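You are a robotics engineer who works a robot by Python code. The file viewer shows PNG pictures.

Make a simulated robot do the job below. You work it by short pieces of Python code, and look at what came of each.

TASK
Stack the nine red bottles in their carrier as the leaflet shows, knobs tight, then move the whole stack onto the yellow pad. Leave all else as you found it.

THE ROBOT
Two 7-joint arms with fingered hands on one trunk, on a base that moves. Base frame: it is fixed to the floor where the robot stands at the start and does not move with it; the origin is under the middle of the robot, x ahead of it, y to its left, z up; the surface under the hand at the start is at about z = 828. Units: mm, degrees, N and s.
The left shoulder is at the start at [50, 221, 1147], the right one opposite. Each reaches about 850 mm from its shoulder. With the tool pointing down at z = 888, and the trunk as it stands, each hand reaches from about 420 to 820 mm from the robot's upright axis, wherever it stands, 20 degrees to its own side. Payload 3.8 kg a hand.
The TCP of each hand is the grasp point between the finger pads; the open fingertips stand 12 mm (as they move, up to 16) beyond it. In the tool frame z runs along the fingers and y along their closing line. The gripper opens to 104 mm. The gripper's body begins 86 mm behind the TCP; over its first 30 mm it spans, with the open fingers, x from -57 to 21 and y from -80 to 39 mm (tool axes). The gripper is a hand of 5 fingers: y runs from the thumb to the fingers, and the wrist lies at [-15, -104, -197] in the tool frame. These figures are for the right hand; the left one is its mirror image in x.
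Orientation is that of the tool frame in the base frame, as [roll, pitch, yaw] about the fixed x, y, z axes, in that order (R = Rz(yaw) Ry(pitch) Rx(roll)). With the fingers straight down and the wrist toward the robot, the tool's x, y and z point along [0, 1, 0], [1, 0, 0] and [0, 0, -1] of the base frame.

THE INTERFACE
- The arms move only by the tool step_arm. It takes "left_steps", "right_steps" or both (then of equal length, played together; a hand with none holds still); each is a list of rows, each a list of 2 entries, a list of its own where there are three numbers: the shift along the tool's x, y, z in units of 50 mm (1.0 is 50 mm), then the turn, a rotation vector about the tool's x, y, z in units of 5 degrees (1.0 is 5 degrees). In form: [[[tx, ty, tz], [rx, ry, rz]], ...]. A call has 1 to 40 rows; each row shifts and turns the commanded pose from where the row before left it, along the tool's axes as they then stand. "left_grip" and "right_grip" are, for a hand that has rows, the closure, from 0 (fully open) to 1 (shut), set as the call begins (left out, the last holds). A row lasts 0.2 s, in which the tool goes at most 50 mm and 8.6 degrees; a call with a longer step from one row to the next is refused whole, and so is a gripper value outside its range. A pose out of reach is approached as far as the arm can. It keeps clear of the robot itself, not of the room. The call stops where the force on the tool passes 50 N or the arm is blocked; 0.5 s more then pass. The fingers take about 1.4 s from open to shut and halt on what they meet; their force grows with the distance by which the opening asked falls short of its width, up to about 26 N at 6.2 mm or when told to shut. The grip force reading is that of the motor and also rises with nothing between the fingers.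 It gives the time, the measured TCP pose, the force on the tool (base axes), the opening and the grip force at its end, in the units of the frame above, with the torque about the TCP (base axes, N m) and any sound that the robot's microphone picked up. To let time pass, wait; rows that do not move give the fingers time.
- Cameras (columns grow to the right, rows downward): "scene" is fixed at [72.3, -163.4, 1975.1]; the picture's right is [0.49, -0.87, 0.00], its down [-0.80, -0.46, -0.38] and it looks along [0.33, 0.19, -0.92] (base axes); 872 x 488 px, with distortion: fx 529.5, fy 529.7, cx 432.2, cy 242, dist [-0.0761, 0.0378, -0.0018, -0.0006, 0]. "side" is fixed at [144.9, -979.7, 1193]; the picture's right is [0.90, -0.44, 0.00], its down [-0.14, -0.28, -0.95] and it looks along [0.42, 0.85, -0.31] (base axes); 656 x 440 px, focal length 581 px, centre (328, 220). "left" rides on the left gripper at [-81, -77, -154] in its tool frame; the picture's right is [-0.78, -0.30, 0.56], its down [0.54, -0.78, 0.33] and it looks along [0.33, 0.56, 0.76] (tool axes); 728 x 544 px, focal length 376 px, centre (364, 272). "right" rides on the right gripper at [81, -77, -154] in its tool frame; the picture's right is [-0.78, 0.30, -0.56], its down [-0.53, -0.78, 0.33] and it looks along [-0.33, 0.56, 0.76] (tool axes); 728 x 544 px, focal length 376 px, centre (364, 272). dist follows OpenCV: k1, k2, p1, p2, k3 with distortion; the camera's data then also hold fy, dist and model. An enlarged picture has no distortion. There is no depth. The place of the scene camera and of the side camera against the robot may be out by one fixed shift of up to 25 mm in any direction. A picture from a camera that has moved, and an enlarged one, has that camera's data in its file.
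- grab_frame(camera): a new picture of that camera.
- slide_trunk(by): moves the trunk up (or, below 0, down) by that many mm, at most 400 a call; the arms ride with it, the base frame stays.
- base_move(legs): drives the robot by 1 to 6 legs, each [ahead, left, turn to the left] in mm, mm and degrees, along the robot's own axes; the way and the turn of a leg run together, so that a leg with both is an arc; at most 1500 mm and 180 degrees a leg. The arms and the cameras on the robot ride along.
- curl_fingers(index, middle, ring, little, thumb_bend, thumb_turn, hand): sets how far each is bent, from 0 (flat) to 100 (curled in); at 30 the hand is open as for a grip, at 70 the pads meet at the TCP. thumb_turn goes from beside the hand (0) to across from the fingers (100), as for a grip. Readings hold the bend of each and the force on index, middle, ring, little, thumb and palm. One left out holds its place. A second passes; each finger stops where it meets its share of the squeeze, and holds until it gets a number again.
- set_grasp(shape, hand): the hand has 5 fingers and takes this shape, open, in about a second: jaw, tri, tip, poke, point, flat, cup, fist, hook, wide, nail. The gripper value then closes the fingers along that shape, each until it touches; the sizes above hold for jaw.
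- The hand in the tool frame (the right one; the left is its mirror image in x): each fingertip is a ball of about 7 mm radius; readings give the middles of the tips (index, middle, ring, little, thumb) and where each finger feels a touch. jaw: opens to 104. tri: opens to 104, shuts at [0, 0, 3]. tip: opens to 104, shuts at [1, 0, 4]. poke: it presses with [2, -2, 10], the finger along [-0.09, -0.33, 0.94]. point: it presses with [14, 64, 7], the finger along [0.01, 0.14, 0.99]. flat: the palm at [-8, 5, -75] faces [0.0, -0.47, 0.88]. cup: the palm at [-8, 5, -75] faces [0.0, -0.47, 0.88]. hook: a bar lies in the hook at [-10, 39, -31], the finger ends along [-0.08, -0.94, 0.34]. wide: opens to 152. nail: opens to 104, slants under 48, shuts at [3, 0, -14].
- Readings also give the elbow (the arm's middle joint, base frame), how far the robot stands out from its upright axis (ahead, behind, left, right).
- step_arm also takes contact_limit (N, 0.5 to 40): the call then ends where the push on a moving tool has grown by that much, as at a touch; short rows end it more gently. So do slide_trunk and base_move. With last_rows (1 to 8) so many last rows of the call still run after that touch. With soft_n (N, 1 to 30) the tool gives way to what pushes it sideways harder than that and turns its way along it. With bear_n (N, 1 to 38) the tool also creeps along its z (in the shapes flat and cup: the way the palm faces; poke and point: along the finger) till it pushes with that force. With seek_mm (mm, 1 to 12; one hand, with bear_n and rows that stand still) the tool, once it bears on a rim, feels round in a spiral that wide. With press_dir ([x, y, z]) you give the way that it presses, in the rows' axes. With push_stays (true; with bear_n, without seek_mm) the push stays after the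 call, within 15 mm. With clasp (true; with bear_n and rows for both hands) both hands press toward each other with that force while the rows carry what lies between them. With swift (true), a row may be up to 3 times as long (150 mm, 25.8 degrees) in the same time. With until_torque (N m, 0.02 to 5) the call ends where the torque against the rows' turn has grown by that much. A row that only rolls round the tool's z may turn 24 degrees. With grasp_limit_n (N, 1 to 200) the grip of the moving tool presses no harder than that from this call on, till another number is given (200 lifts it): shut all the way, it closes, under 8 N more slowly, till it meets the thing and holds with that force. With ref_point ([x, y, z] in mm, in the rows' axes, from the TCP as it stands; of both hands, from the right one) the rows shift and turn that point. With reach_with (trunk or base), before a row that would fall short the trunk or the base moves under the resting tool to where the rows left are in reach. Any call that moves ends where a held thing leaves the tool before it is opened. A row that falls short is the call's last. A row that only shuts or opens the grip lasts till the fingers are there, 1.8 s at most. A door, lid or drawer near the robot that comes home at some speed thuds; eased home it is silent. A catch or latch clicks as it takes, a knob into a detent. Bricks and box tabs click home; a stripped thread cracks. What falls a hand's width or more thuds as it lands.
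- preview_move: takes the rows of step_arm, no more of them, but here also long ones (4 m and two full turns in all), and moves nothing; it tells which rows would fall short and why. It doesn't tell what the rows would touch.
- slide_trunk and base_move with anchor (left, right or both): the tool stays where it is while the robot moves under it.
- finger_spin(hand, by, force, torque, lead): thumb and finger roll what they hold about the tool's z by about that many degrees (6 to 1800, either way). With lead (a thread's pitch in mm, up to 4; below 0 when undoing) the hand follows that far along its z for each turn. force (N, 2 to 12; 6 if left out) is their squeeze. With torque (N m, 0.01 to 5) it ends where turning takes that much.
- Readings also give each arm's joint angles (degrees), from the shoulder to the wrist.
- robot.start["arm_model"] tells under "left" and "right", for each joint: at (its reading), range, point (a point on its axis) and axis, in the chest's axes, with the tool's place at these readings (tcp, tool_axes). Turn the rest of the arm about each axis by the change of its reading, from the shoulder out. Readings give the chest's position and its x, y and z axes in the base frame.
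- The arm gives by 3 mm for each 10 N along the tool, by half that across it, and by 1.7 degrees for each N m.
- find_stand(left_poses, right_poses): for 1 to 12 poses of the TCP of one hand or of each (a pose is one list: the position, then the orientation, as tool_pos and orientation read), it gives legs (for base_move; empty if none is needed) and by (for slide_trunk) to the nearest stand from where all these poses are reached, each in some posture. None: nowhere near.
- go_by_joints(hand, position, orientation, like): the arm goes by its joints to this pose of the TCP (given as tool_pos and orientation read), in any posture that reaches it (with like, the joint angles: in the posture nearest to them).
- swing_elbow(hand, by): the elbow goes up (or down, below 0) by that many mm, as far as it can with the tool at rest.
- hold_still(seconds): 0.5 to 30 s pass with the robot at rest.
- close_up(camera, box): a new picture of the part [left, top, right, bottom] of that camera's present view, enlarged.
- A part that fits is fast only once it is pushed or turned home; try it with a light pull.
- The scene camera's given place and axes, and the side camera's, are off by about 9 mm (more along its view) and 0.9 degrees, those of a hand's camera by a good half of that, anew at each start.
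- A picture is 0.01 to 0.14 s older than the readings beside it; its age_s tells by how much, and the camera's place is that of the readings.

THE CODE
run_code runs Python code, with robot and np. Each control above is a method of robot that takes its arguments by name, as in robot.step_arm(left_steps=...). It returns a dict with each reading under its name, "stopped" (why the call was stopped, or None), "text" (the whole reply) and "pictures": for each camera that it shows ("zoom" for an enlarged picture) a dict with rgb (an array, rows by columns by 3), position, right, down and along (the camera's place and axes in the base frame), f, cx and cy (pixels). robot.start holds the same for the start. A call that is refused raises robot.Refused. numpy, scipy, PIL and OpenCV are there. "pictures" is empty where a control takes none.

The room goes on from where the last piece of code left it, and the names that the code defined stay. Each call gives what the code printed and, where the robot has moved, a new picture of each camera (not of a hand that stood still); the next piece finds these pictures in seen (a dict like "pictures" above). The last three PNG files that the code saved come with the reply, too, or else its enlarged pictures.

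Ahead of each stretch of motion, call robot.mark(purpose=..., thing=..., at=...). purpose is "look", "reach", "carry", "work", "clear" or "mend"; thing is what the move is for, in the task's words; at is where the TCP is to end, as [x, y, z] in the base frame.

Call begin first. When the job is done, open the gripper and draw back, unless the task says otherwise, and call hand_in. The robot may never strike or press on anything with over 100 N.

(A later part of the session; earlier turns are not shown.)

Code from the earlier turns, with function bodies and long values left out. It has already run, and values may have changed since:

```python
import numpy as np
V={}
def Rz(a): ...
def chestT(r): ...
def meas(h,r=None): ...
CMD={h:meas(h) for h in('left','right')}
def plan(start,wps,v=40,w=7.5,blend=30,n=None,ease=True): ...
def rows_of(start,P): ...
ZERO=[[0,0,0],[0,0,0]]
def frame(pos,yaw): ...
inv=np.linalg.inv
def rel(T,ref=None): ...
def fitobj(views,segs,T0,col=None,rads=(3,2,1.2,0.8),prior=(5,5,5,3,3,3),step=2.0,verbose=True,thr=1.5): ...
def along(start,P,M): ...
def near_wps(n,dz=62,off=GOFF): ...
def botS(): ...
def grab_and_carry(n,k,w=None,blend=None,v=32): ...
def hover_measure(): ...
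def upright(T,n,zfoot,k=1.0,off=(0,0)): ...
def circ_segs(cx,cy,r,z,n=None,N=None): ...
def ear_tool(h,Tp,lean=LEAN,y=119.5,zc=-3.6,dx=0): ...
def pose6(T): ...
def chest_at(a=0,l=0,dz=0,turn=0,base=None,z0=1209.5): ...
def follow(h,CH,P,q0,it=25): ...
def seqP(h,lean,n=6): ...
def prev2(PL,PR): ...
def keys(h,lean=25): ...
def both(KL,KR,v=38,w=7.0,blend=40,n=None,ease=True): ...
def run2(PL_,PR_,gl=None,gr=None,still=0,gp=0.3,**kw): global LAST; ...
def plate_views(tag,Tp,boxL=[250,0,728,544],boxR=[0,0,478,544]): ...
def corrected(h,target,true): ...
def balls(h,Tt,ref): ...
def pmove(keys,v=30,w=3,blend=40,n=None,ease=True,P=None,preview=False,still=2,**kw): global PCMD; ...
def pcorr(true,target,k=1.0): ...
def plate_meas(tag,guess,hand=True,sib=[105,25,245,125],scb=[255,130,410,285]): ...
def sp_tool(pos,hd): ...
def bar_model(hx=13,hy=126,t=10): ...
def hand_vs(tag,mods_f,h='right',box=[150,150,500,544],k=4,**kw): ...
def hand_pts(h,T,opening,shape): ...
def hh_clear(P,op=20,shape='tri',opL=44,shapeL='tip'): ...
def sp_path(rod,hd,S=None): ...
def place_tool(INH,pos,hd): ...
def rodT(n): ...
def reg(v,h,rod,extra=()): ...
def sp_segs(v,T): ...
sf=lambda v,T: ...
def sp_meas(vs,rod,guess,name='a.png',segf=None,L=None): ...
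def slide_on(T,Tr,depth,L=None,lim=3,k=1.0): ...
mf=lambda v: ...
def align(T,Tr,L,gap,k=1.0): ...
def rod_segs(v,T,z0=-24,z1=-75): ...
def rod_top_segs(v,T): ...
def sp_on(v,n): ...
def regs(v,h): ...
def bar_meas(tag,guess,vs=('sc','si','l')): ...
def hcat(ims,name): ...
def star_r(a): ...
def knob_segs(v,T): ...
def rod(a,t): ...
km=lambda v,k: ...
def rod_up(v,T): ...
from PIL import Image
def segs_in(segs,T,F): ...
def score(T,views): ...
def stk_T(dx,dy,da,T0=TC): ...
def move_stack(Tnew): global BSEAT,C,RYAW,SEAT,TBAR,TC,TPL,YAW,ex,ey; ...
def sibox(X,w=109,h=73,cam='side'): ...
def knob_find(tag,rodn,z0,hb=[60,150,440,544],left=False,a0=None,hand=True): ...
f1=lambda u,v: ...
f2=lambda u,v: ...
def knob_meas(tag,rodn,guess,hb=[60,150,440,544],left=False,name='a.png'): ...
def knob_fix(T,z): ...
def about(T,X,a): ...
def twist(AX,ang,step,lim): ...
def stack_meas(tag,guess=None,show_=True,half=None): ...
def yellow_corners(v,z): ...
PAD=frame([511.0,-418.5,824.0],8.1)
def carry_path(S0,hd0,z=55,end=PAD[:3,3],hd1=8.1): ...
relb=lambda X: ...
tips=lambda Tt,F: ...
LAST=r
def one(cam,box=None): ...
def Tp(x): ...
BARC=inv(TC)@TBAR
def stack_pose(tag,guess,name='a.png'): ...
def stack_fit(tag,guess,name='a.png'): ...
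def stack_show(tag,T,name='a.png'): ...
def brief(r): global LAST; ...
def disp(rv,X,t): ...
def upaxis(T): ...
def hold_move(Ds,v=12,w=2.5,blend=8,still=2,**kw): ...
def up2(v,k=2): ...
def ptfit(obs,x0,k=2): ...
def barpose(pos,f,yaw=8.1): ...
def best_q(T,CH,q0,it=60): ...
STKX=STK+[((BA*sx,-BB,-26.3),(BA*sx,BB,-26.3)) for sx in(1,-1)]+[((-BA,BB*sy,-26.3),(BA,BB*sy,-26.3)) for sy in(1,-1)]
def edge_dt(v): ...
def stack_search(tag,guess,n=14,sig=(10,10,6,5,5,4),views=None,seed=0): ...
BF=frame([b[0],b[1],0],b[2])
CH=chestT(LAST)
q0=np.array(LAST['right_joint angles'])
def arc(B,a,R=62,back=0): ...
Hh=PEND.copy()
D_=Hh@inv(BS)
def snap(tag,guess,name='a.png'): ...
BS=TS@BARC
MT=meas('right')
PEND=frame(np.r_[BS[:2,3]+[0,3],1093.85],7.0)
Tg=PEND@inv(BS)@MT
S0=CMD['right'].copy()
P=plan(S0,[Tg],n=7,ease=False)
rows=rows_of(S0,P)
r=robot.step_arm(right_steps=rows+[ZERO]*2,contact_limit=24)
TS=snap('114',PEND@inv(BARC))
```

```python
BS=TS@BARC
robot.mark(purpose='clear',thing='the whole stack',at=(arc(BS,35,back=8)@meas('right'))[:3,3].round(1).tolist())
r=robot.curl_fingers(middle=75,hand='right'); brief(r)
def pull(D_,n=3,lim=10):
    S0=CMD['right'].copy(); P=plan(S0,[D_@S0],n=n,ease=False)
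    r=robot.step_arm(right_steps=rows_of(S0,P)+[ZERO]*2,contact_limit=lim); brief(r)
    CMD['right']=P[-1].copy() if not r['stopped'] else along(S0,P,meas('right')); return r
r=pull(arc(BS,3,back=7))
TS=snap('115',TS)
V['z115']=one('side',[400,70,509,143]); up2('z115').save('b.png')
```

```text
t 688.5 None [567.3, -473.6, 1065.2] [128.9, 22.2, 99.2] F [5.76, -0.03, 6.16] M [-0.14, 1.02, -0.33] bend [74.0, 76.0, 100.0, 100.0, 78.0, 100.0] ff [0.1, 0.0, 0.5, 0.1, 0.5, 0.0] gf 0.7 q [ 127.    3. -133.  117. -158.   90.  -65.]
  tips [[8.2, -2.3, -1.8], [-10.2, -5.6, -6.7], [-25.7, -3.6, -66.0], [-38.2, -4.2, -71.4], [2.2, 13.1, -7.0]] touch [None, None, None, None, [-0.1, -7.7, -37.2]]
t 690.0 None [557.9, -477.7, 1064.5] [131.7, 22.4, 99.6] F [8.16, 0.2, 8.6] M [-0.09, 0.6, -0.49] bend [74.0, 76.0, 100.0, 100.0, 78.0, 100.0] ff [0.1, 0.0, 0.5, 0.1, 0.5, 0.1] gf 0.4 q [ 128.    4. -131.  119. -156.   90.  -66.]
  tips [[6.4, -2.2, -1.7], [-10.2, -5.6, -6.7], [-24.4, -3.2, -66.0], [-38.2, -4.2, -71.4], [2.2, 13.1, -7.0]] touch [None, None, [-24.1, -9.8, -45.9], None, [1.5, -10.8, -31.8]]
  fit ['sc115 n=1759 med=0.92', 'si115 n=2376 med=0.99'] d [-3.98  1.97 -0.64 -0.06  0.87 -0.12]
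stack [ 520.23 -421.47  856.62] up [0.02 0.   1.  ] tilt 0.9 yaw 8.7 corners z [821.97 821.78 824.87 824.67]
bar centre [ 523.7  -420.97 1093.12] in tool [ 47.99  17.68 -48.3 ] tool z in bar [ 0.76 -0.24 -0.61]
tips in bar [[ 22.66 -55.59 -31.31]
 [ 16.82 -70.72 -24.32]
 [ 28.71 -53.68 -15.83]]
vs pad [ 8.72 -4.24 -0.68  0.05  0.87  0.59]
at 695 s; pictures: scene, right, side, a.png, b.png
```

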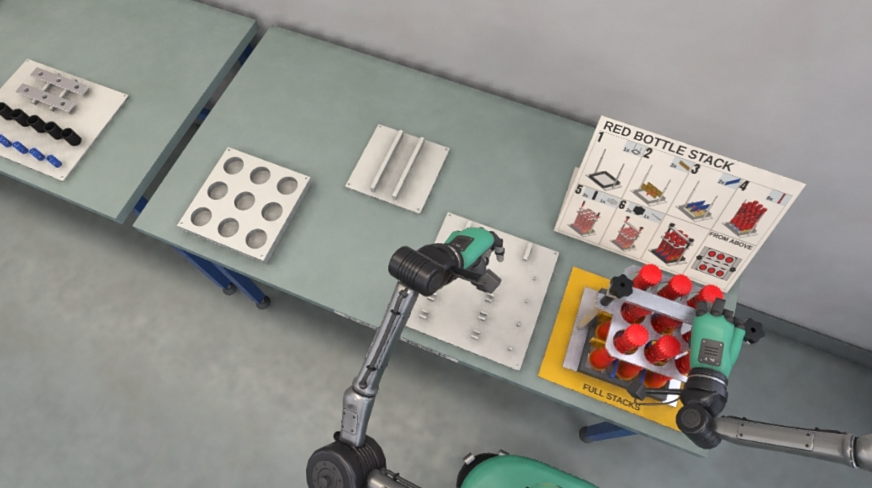

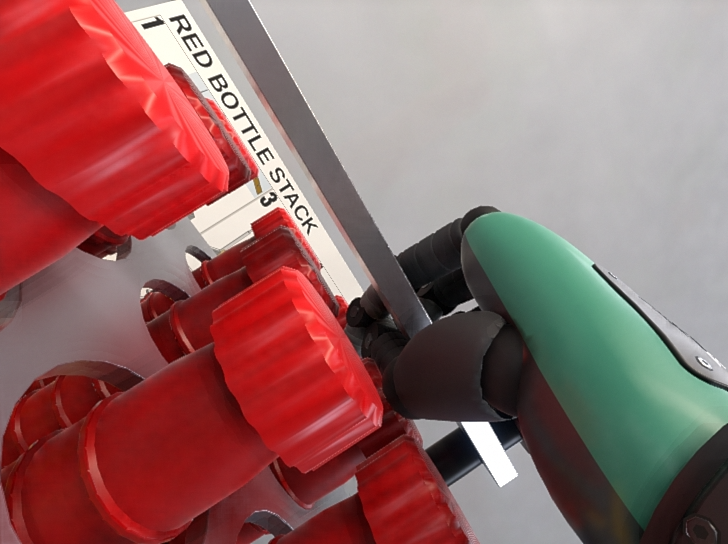

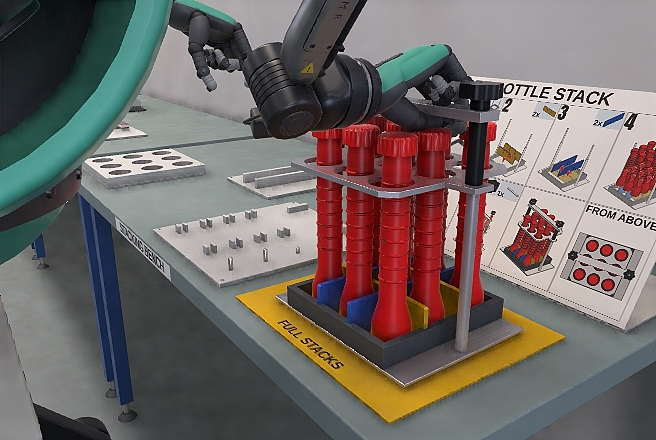

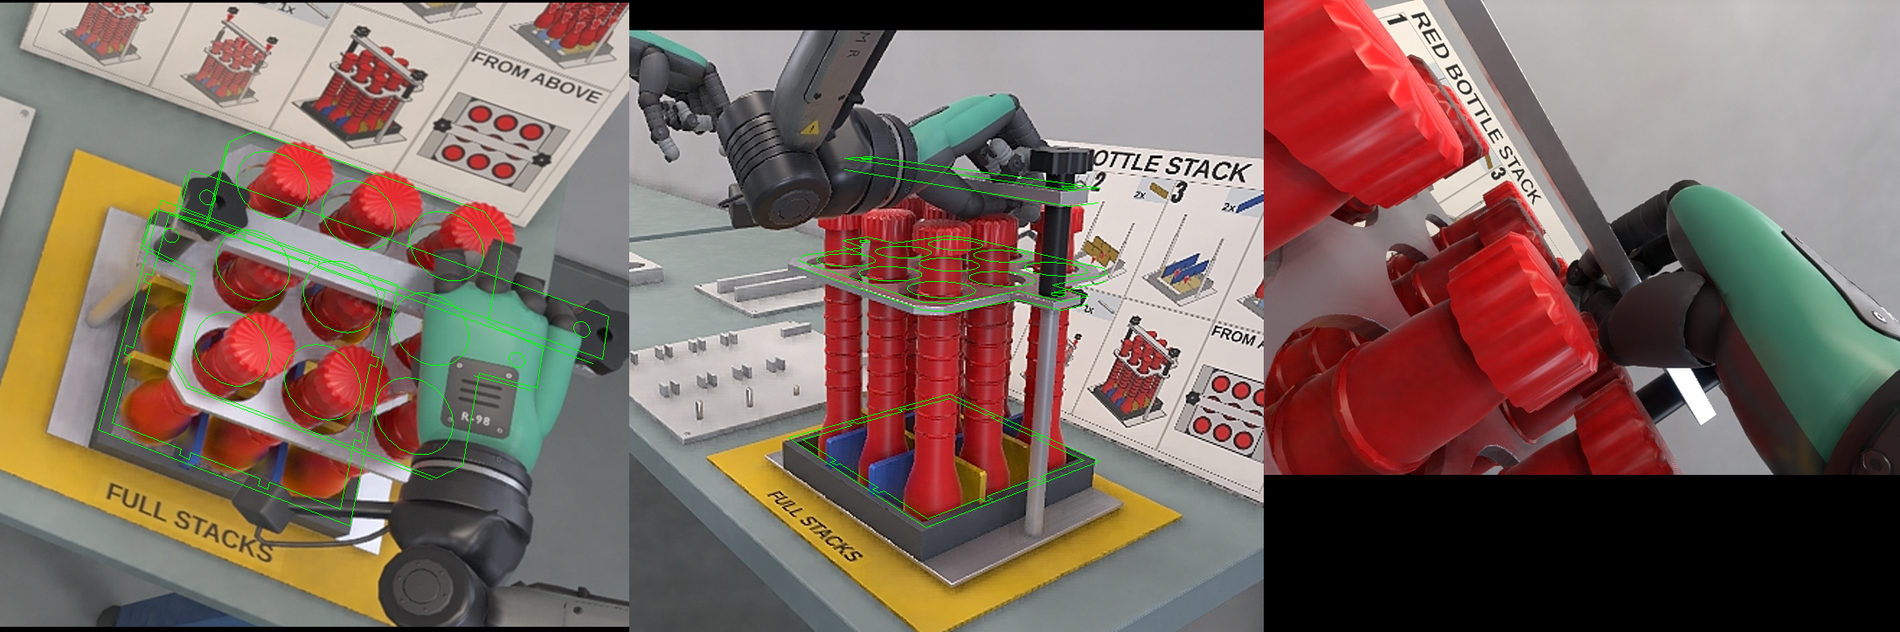

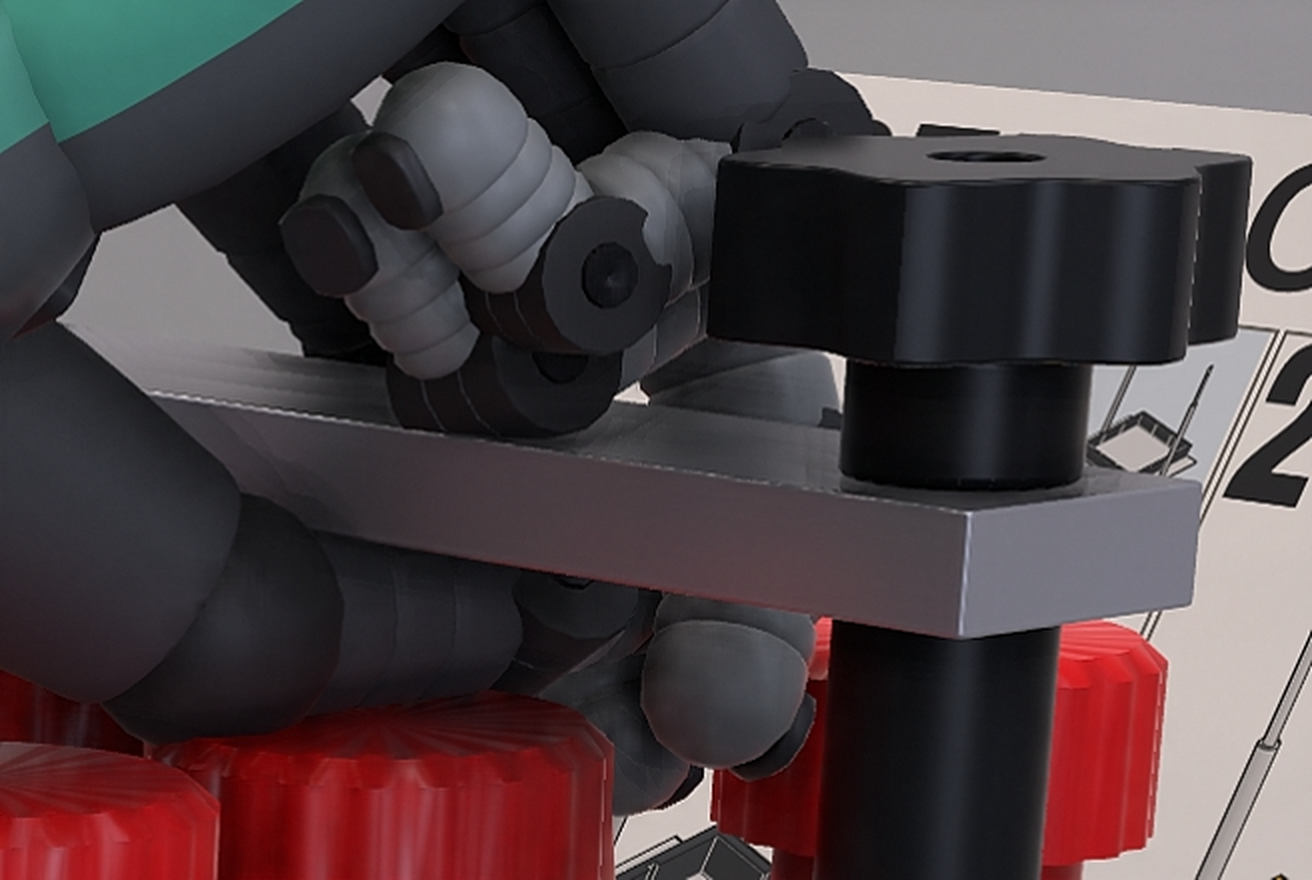

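```python
r=pull(disp([0,0,0],[0,0,0],BS[:3,:3]@[1.5,0,3.0]),n=2,lim=20)
r=robot.curl_fingers(index=55,middle=55,hand='right'); brief(r)
G_=TS.copy(); G_[:3,:3]=Rz(8.8); G_[:3,3]=[516,-425,857.3]
TS=snap('116',G_)
V['z116']=one('side',[400,70,509,143]); up2('z116').save('b.png')
```

```text
t 698.6 None [556.0, -476.7, 1064.3] [130.8, 23.4, 99.7] F [2.97, 0.46, -1.5] M [-0.49, -0.04, -0.25] bend [74.0, 76.0, 100.0, 100.0, 78.0, 100.0] ff [0.0, 0.0, 0.3, 0.2, 0.5, 0.1] gf 0.1 q [ 128.    4. -132.  119. -156.   90.  -66.]
  tips [[8.4, -2.2, -2.1], [-10.2, -5.6, -6.7], [-24.4, -3.2, -66.0], [-38.2, -4.2, -71.4], [2.0, 11.7, -7.4]] touch [None, None, None, None, [0.3, -6.1, -35.1]]
t 700.3 None [555.8, -477.7, 1065.6] [129.7, 23.3, 100.1] F [-0.26, 0.82, -2.1] M [-0.34, -0.53, 0.16] bend [55.0, 55.0, 100.0, 100.0, 79.0, 100.0] ff [0.0, 0.1, 0.0, 0.0, 0.0, 0.0] gf 0.0 q [ 128.    4. -132.  120. -158.   90.  -66.]
  tips [[6.4, 26.6, 4.1], [-11.2, 25.7, 4.2], [-25.0, -4.0, -66.1], [-38.0, -5.6, -69.9], [5.0, 11.0, -7.1]] touch None
  fit ['sc116 n=2192 med=0.62', 'si116 n=2464 med=0.64'] d [-6.73  4.2   0.13 -0.01 -0.01  0.09]
stack [ 509.27 -420.8   857.43] up [-0.  0.  1.] tilt 0.0 yaw 8.9 corners z [824.13 824.17 824.09 824.14]
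bar centre [ 509.12 -420.63 1093.96] in tool [ 49.88  13.15 -57.61] tool z in bar [ 0.77 -0.24 -0.59]
tips in bar [[ 57.04 -50.28 -14.87]
 [ 56.9  -66.76  -8.61]
 [ 38.5  -53.86 -18.67]]
vs pad [-2.04 -2.04  0.13 -0.01 -0.01  0.79]
at 705 s; pictures: scene, side, a.png, b.png
```

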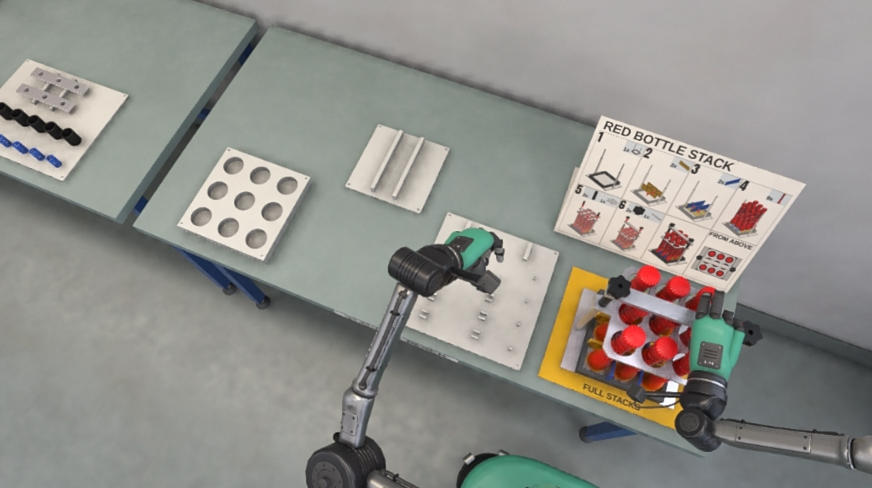

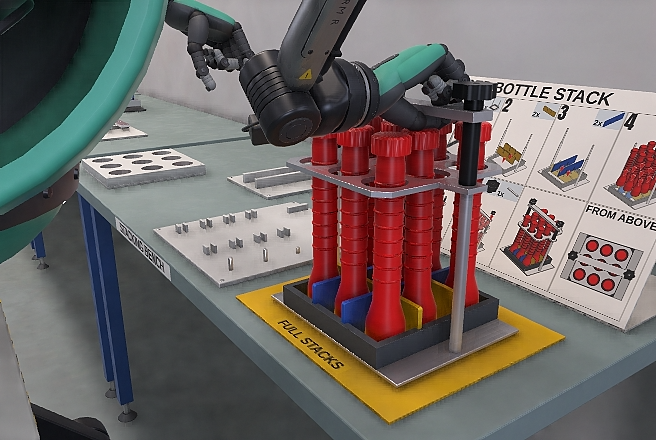

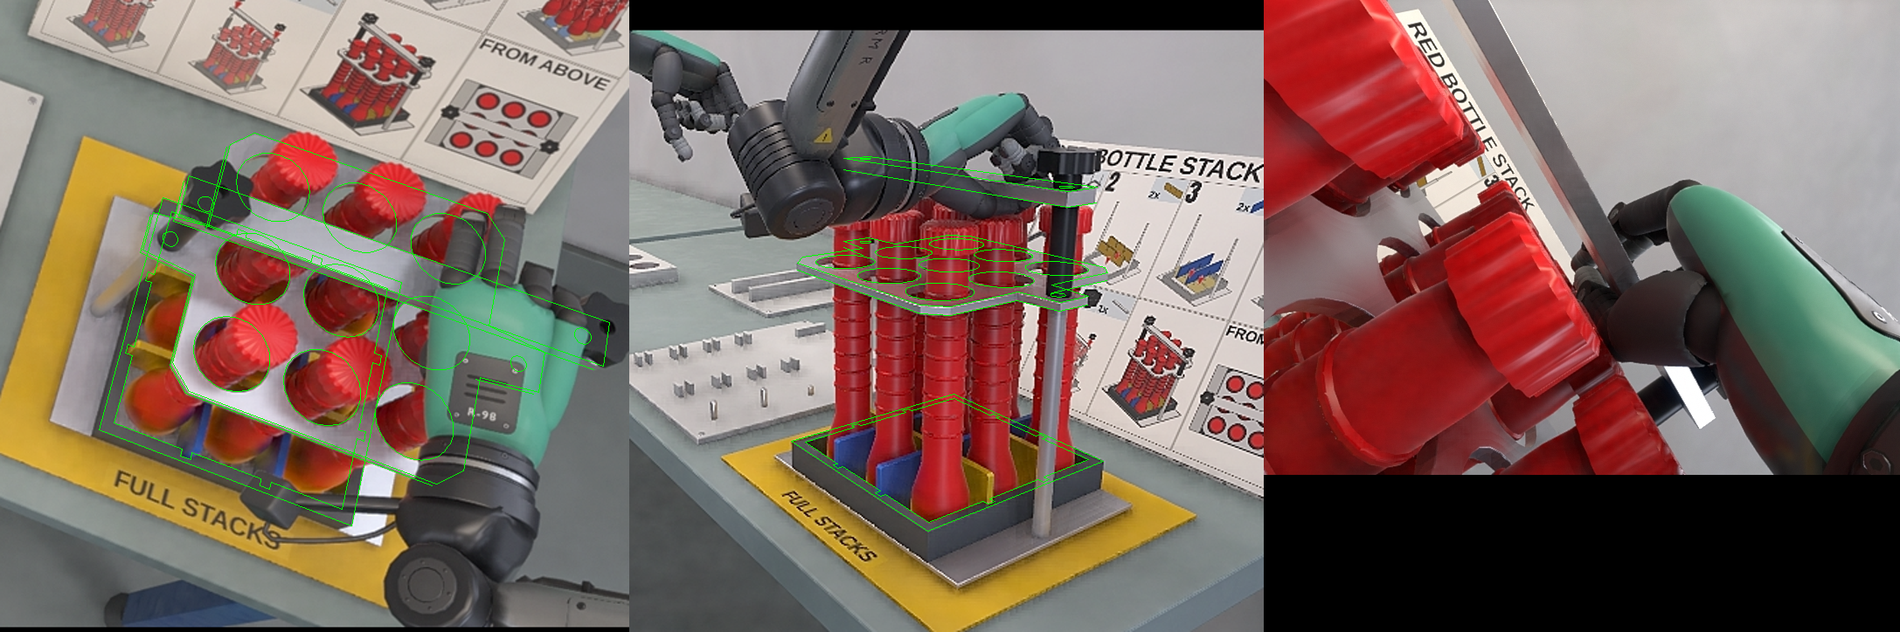

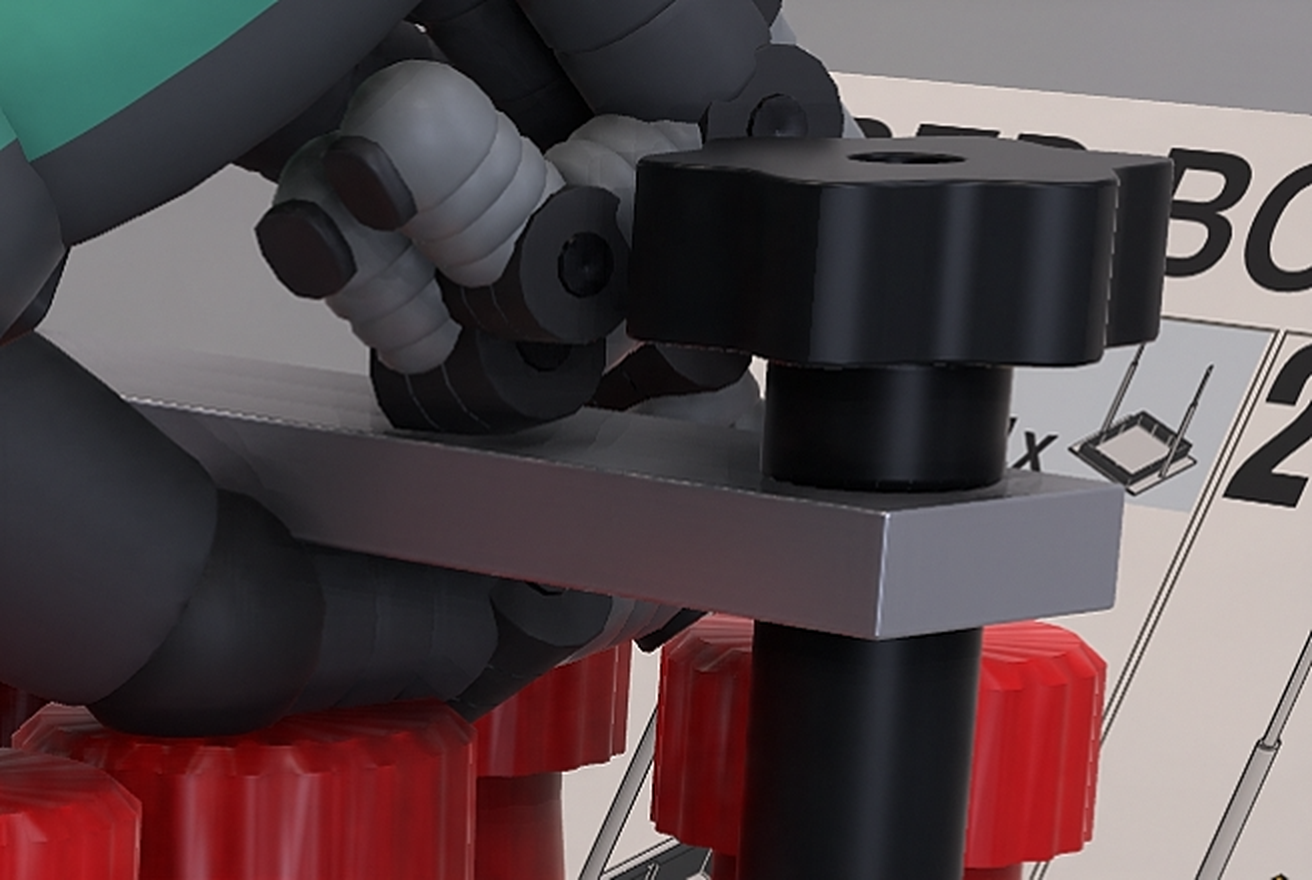

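```python
BS=TS@BARC
r=robot.curl_fingers(index=15,middle=15,hand='right'); brief(r)
r=pull(arc(BS,5,back=9),n=3,lim=9)
TS=snap('117',TS)
V['z117']=one('side',[400,70,509,143]); up2('z117').save('b.png')
```

```text
t 709.1 None [555.7, -477.3, 1066.1] [128.9, 23.8, 99.7] F [-2.6, -0.76, -1.99] M [-0.64, -0.89, 0.2] bend [18.0, 19.0, 100.0, 100.0, 82.0, 100.0] ff [0.0, 0.1, 0.1, 0.1, 0.0, 0.0] gf 0.1 q [ 128.    3. -133.  120. -158.   91.  -66.]
  tips [[9.1, 77.0, -7.6], [-11.3, 77.6, 0.2], [-25.2, -3.0, -65.1], [-38.0, -5.6, -69.9], [4.1, 13.0, -7.3]] touch None
t 710.7 None [544.1, -479.0, 1062.6] [134.8, 24.0, 101.6] F [7.84, 3.15, -1.25] M [-0.86, -0.91, 0.02] bend [15.0, 15.0, 100.0, 100.0, 82.0, 100.0] ff [0.0, 0.1, 0.1, 0.1, 2.2, 0.1] gf 0.9 q [ 129.    5. -130.  122. -153.   89.  -68.]
  tips [[9.3, 79.4, -8.0], [-11.3, 83.5, -2.9], [-25.2, -4.3, -65.7], [-38.3, -4.8, -70.7], [4.4, 14.3, -8.7]] touch [None, None, None, None, [4.7, -9.0, -23.0]]
  fit ['sc117 n=2156 med=0.73', 'si117 n=2482 med=0.59'] d [-7.31  2.01  0.09  0.07 -0.15 -1.57]
stack [ 501.96 -418.8   857.52] up [-0. -0.  1.] tilt 0.2 yaw 7.3 corners z [824.59 824.41 824.03 823.86]
bar centre [ 501.21 -418.91 1094.05] in tool [ 50.89  15.56 -57.58] tool z in bar [ 0.72 -0.23 -0.65]
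tips in bar [[ 82.65 -27.79  20.7 ]
 [ 90.61 -46.35  28.39]
 [ 37.78 -54.2  -18.69]]
vs pad [-8.99  0.98  0.22  0.04 -0.17 -0.78]
at 715 s; pictures: scene, right, side, a.png, b.png
```

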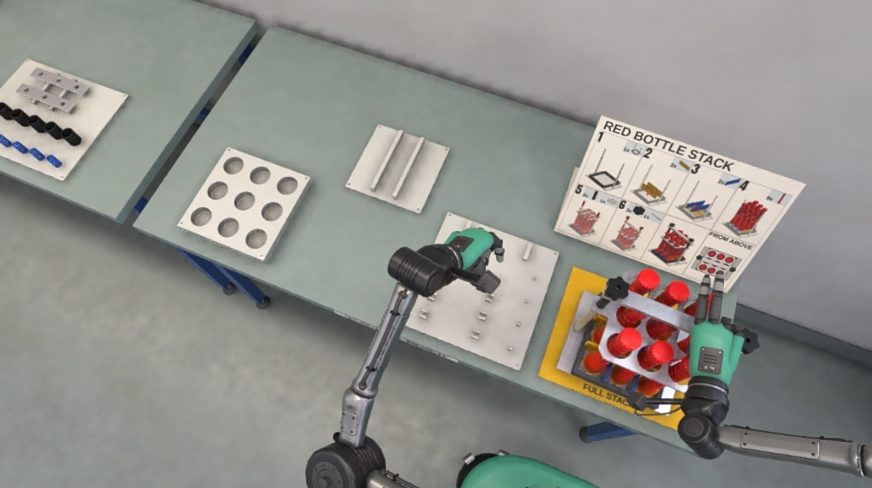

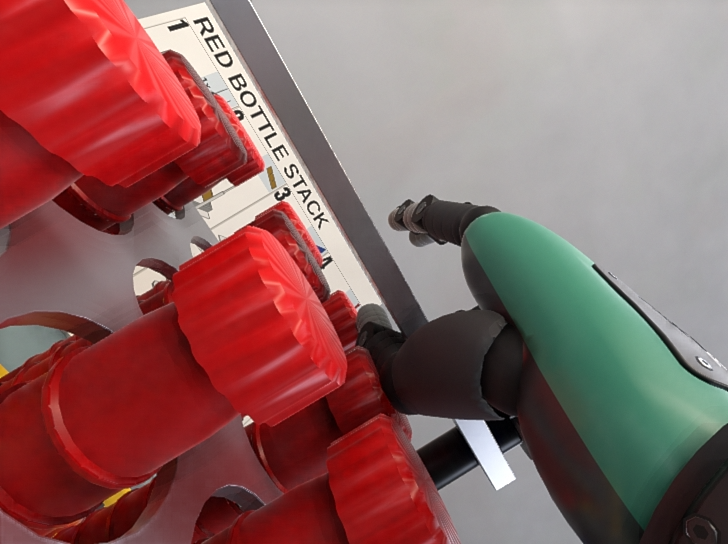

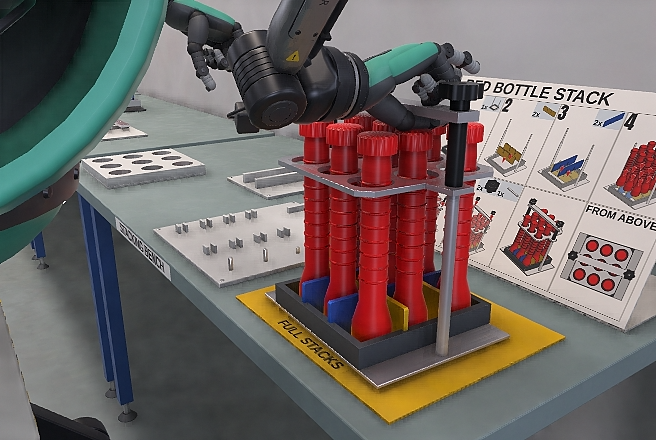

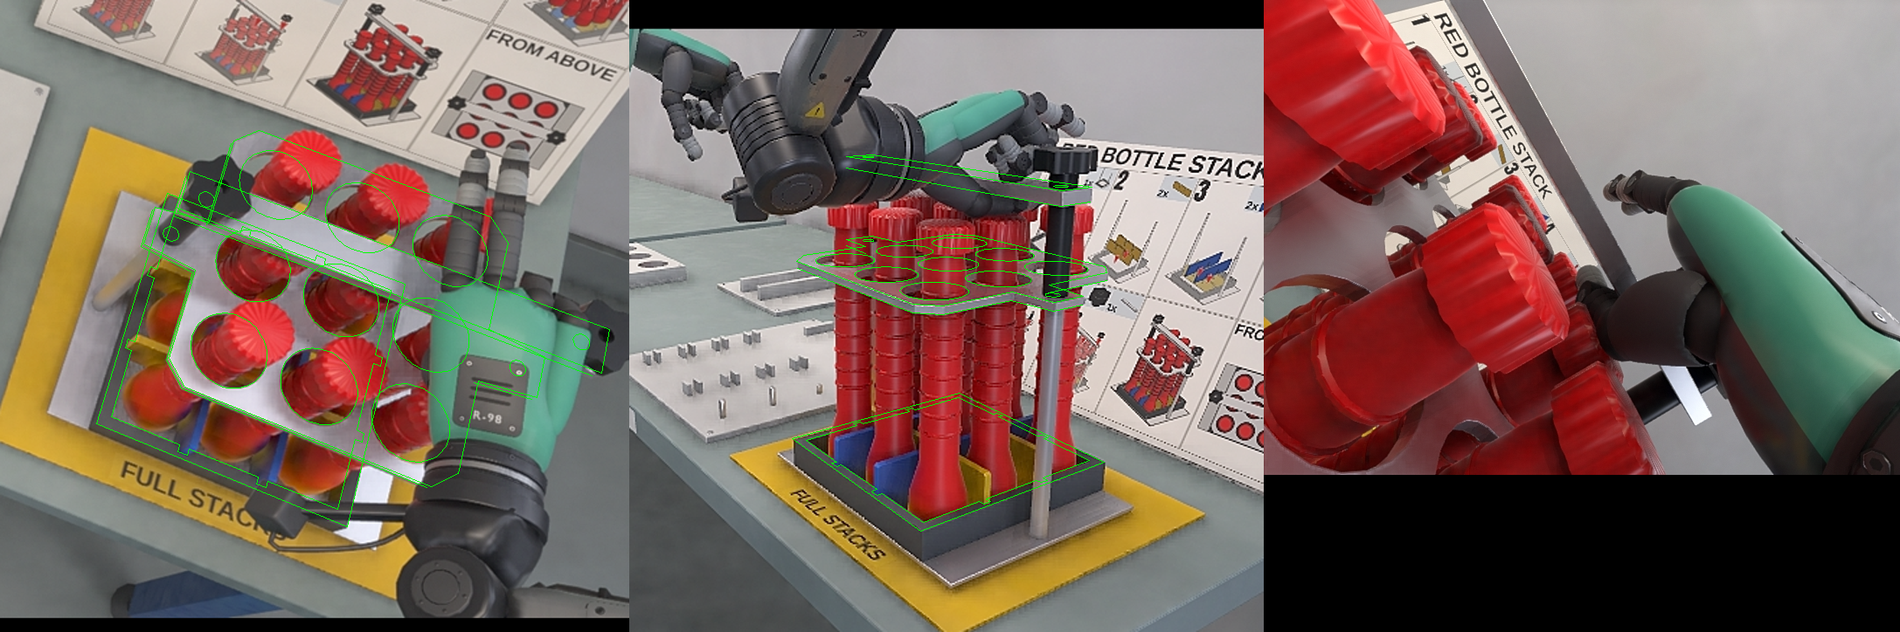

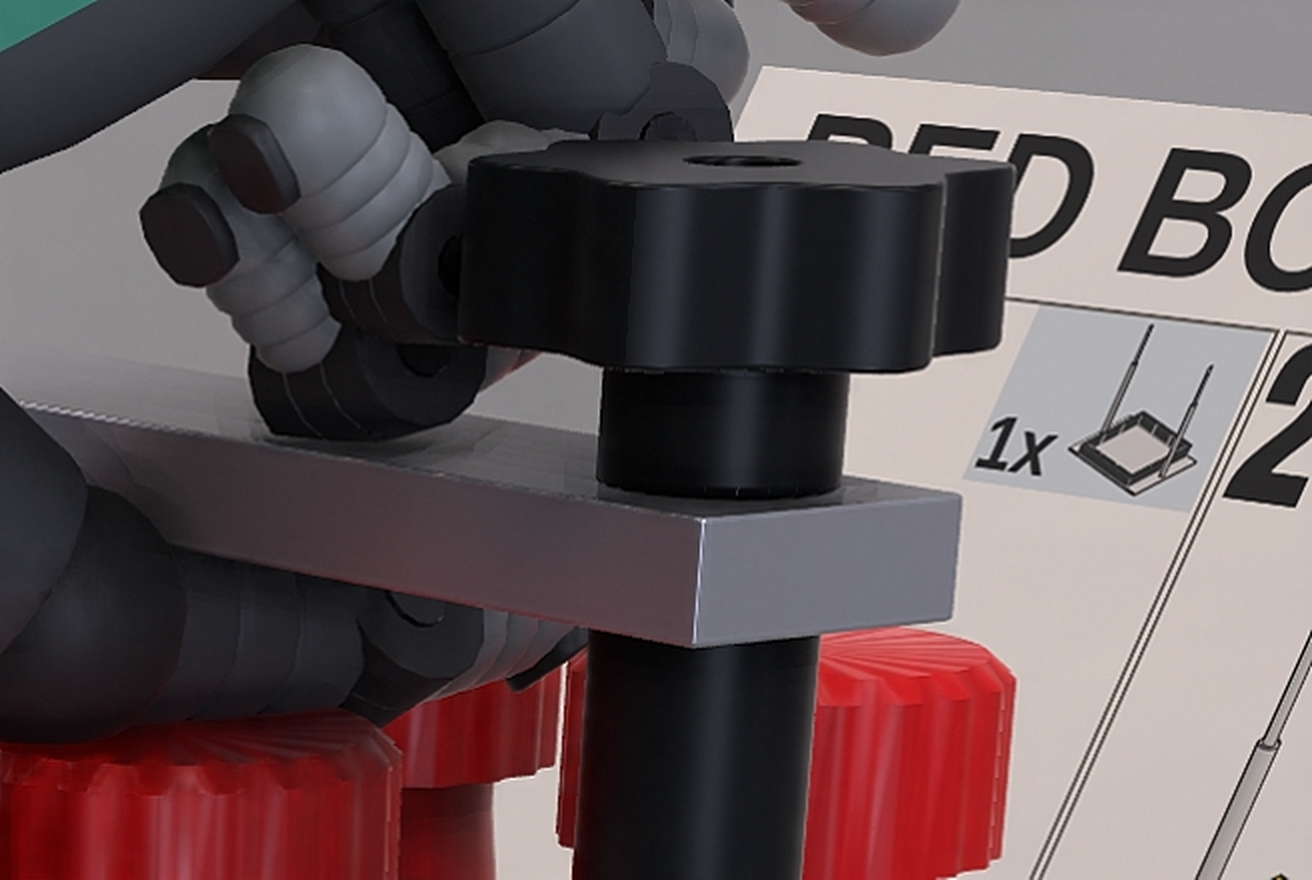

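```python
BS=TS@BARC; TP=(BS@[0,-55,-18,1])[:3]
def wrench():
    r=LAST; F=np.array(r.get('right_mean force',r['right_ft_force'])); M=np.array(r['right_torque']); p=(BS@[0,-55,-18,1])[:3]
    Mp=M+np.cross(np.array(r['right_tool_pos'])-p,F)/1000; R=BS[:3,:3]; print('   at the slot, bar axes: F',R.T@F,'M',R.T@Mp); return R.T@F,R.T@Mp
r=pull(disp(BS[:3,:3]@[-5,-4,0],TP,BS[:3,:3]@[3,0.5,0]),n=3,lim=20); wrench()
r=robot.curl_fingers(thumb_bend=78,hand='right'); brief(r); wrench()
TS=snap('118',TS)
V['z118']=one('side',[385,70,494,143]); up2('z118').save('b.png')
```

```text
t 719.8 None [542.9, -479.5, 1065.5] [130.8, 28.3, 99.8] F [-3.82, -0.26, -1.85] M [-0.38, -0.72, 0.13] bend [15.0, 15.0, 100.0, 100.0, 82.0, 100.0] ff [0.0, 0.0, 0.0, 0.1, 0.0, 0.0] gf 0.1 q [ 129.    2. -132.  121. -154.   92.  -69.]
  tips [[9.3, 79.4, -8.0], [-11.3, 83.5, -2.9], [-25.3, -2.9, -65.0], [-37.8, -4.9, -70.1], [4.3, 13.4, -7.5]] touch None
   at the slot, bar axes: F [-3.84  0.23 -1.82] M [-0.45 -0.56  0.1 ]
t 721.1 None [542.5, -479.8, 1066.0] [130.4, 28.3, 99.4] F [-3.12, -0.11, -1.7] M [-0.4, -0.9, 0.09] bend [15.0, 15.0, 100.0, 100.0, 79.0, 100.0] ff [0.0, 0.0, 0.0, 0.1, 8.0, 0.0] gf 4.0 q [ 129.    2. -132.  121. -154.   92.  -69.]
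  tips [[9.3, 79.4, -8.0], [-11.3, 83.5, -2.9], [-25.0, -3.7, -64.7], [-37.8, -4.9, -70.1], [0.5, 9.0, -5.6]] touch [None, None, None, None, [4.3, -14.6, -24.2]]
   at the slot, bar axes: F [-3.12  0.29 -1.67] M [-0.49 -0.75  0.07]
  fit ['sc118 n=1663 med=0.90', 'si118 n=2357 med=0.82'] d [-4.68  2.14  1.59  0.08  0.79  0.78]
stack [ 497.28 -416.66  859.11] up [ 0.01 -0.    1.  ] tilt 0.6 yaw 8.1 corners z [825.3  824.33 827.3  826.33]
bar centre [ 499.77 -417.09 1095.63] in tool [ 48.96  20.68 -59.53] tool z in bar [ 0.77 -0.29 -0.57]
tips in bar [[ 77.78 -27.77  24.26]
 [ 84.67 -45.82  33.95]
 [ 34.96 -62.76 -20.26]]
vs pad [-13.32   3.76   1.81   0.23   0.6   -0.  ]
at 726 s; pictures: scene, right, side, a.png, b.png
```

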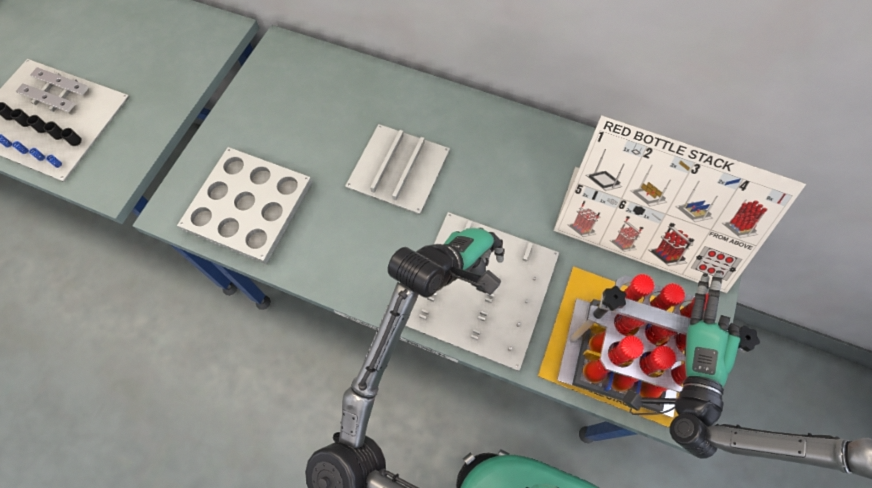

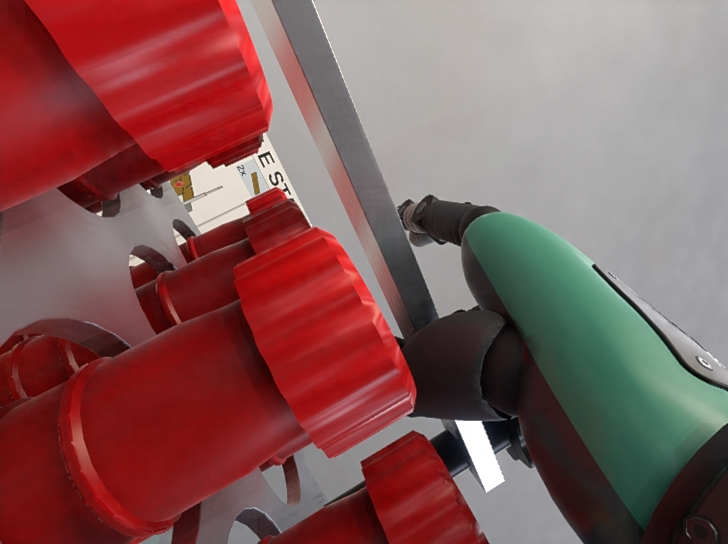

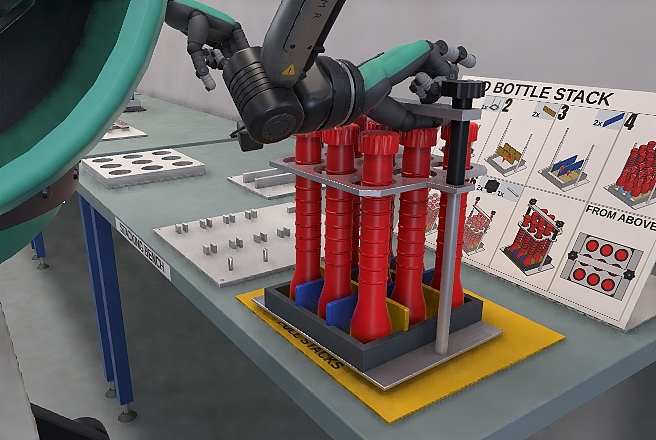

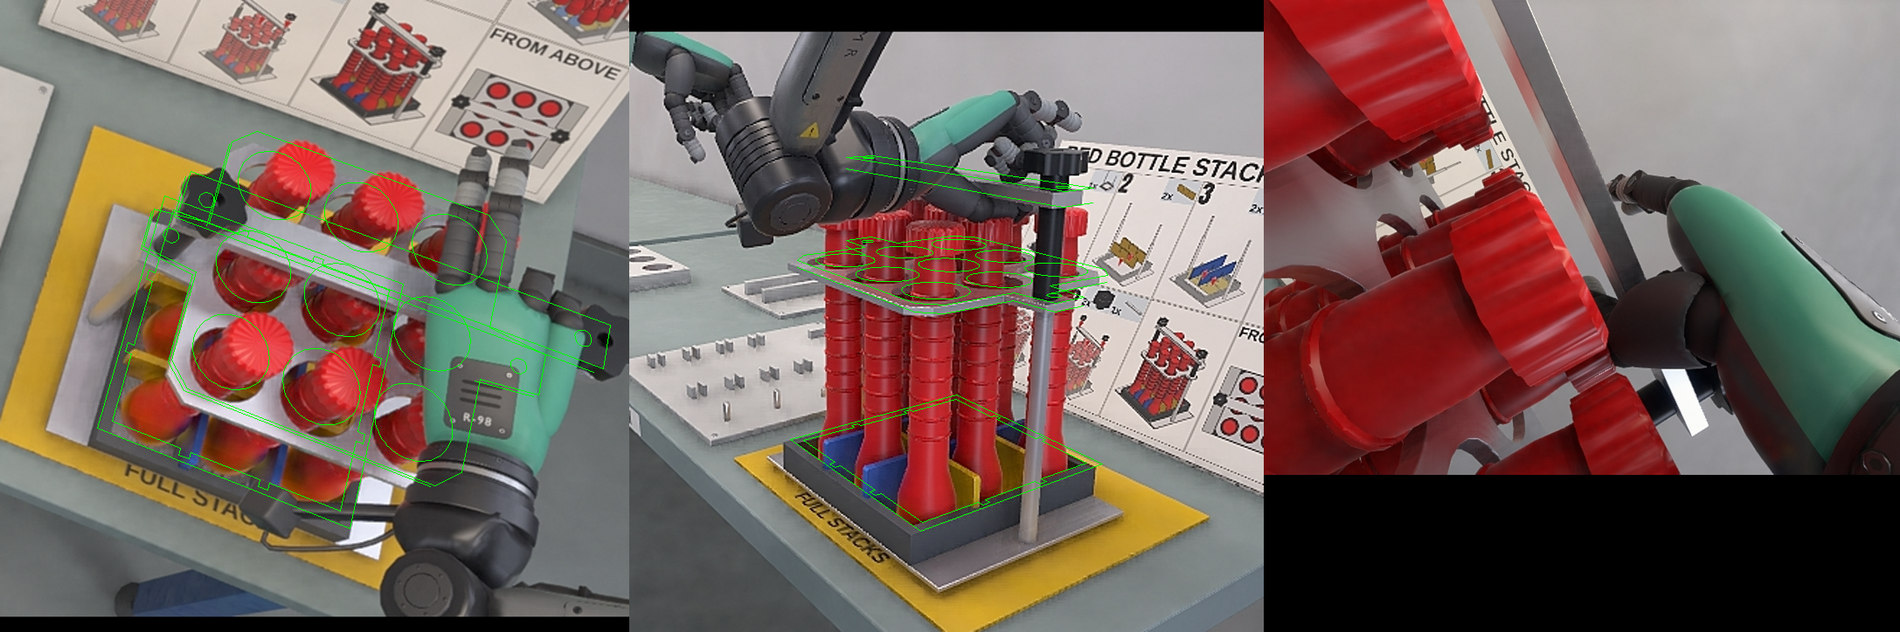

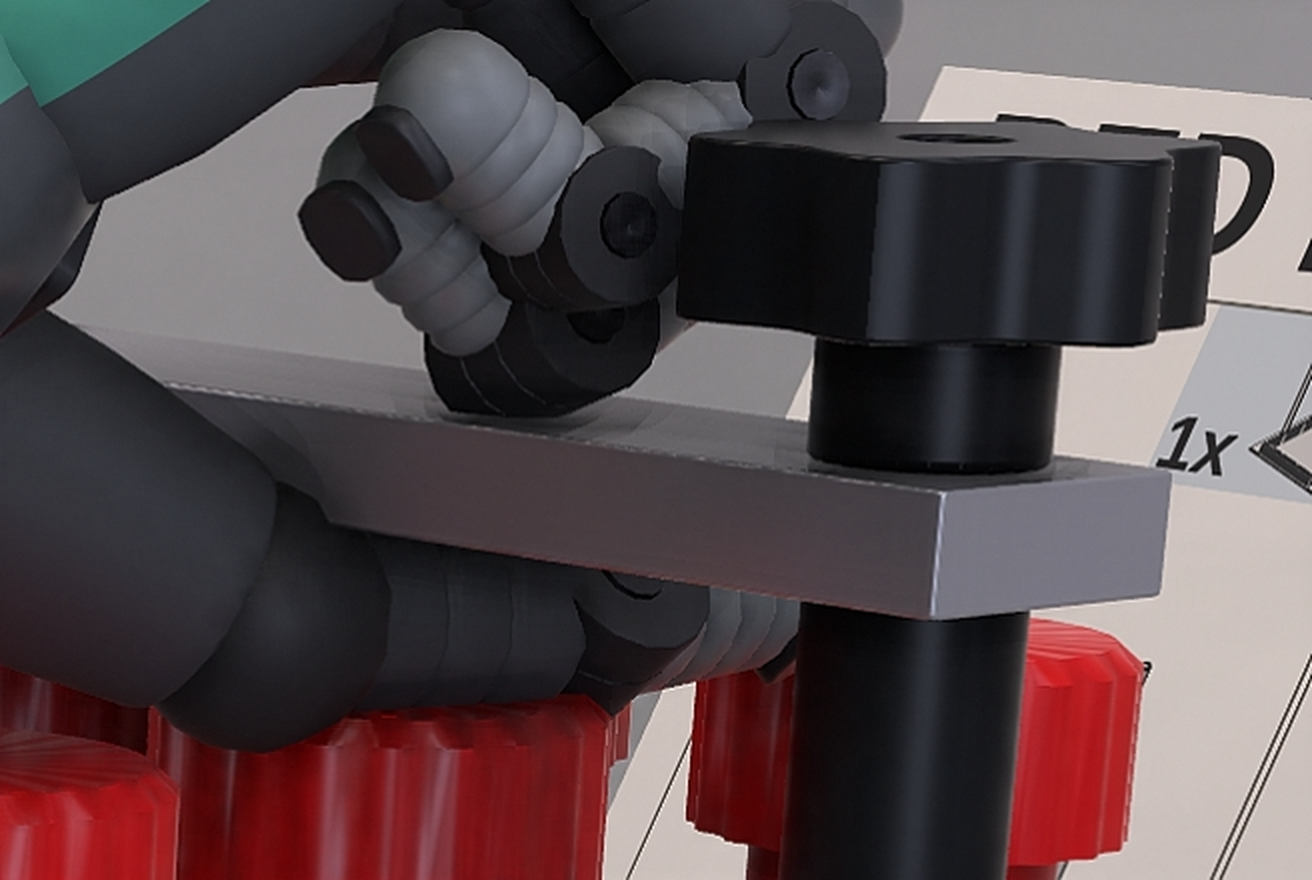

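```python
up2('sc118').save('a.png'); up2('si118').save('b.png'); Image.fromarray(seen['side']['rgb']).resize((1312,880),Image.LANCZOS).save('c.png')
```

```text
at 726 s; pictures: a.png, b.png, c.png
```

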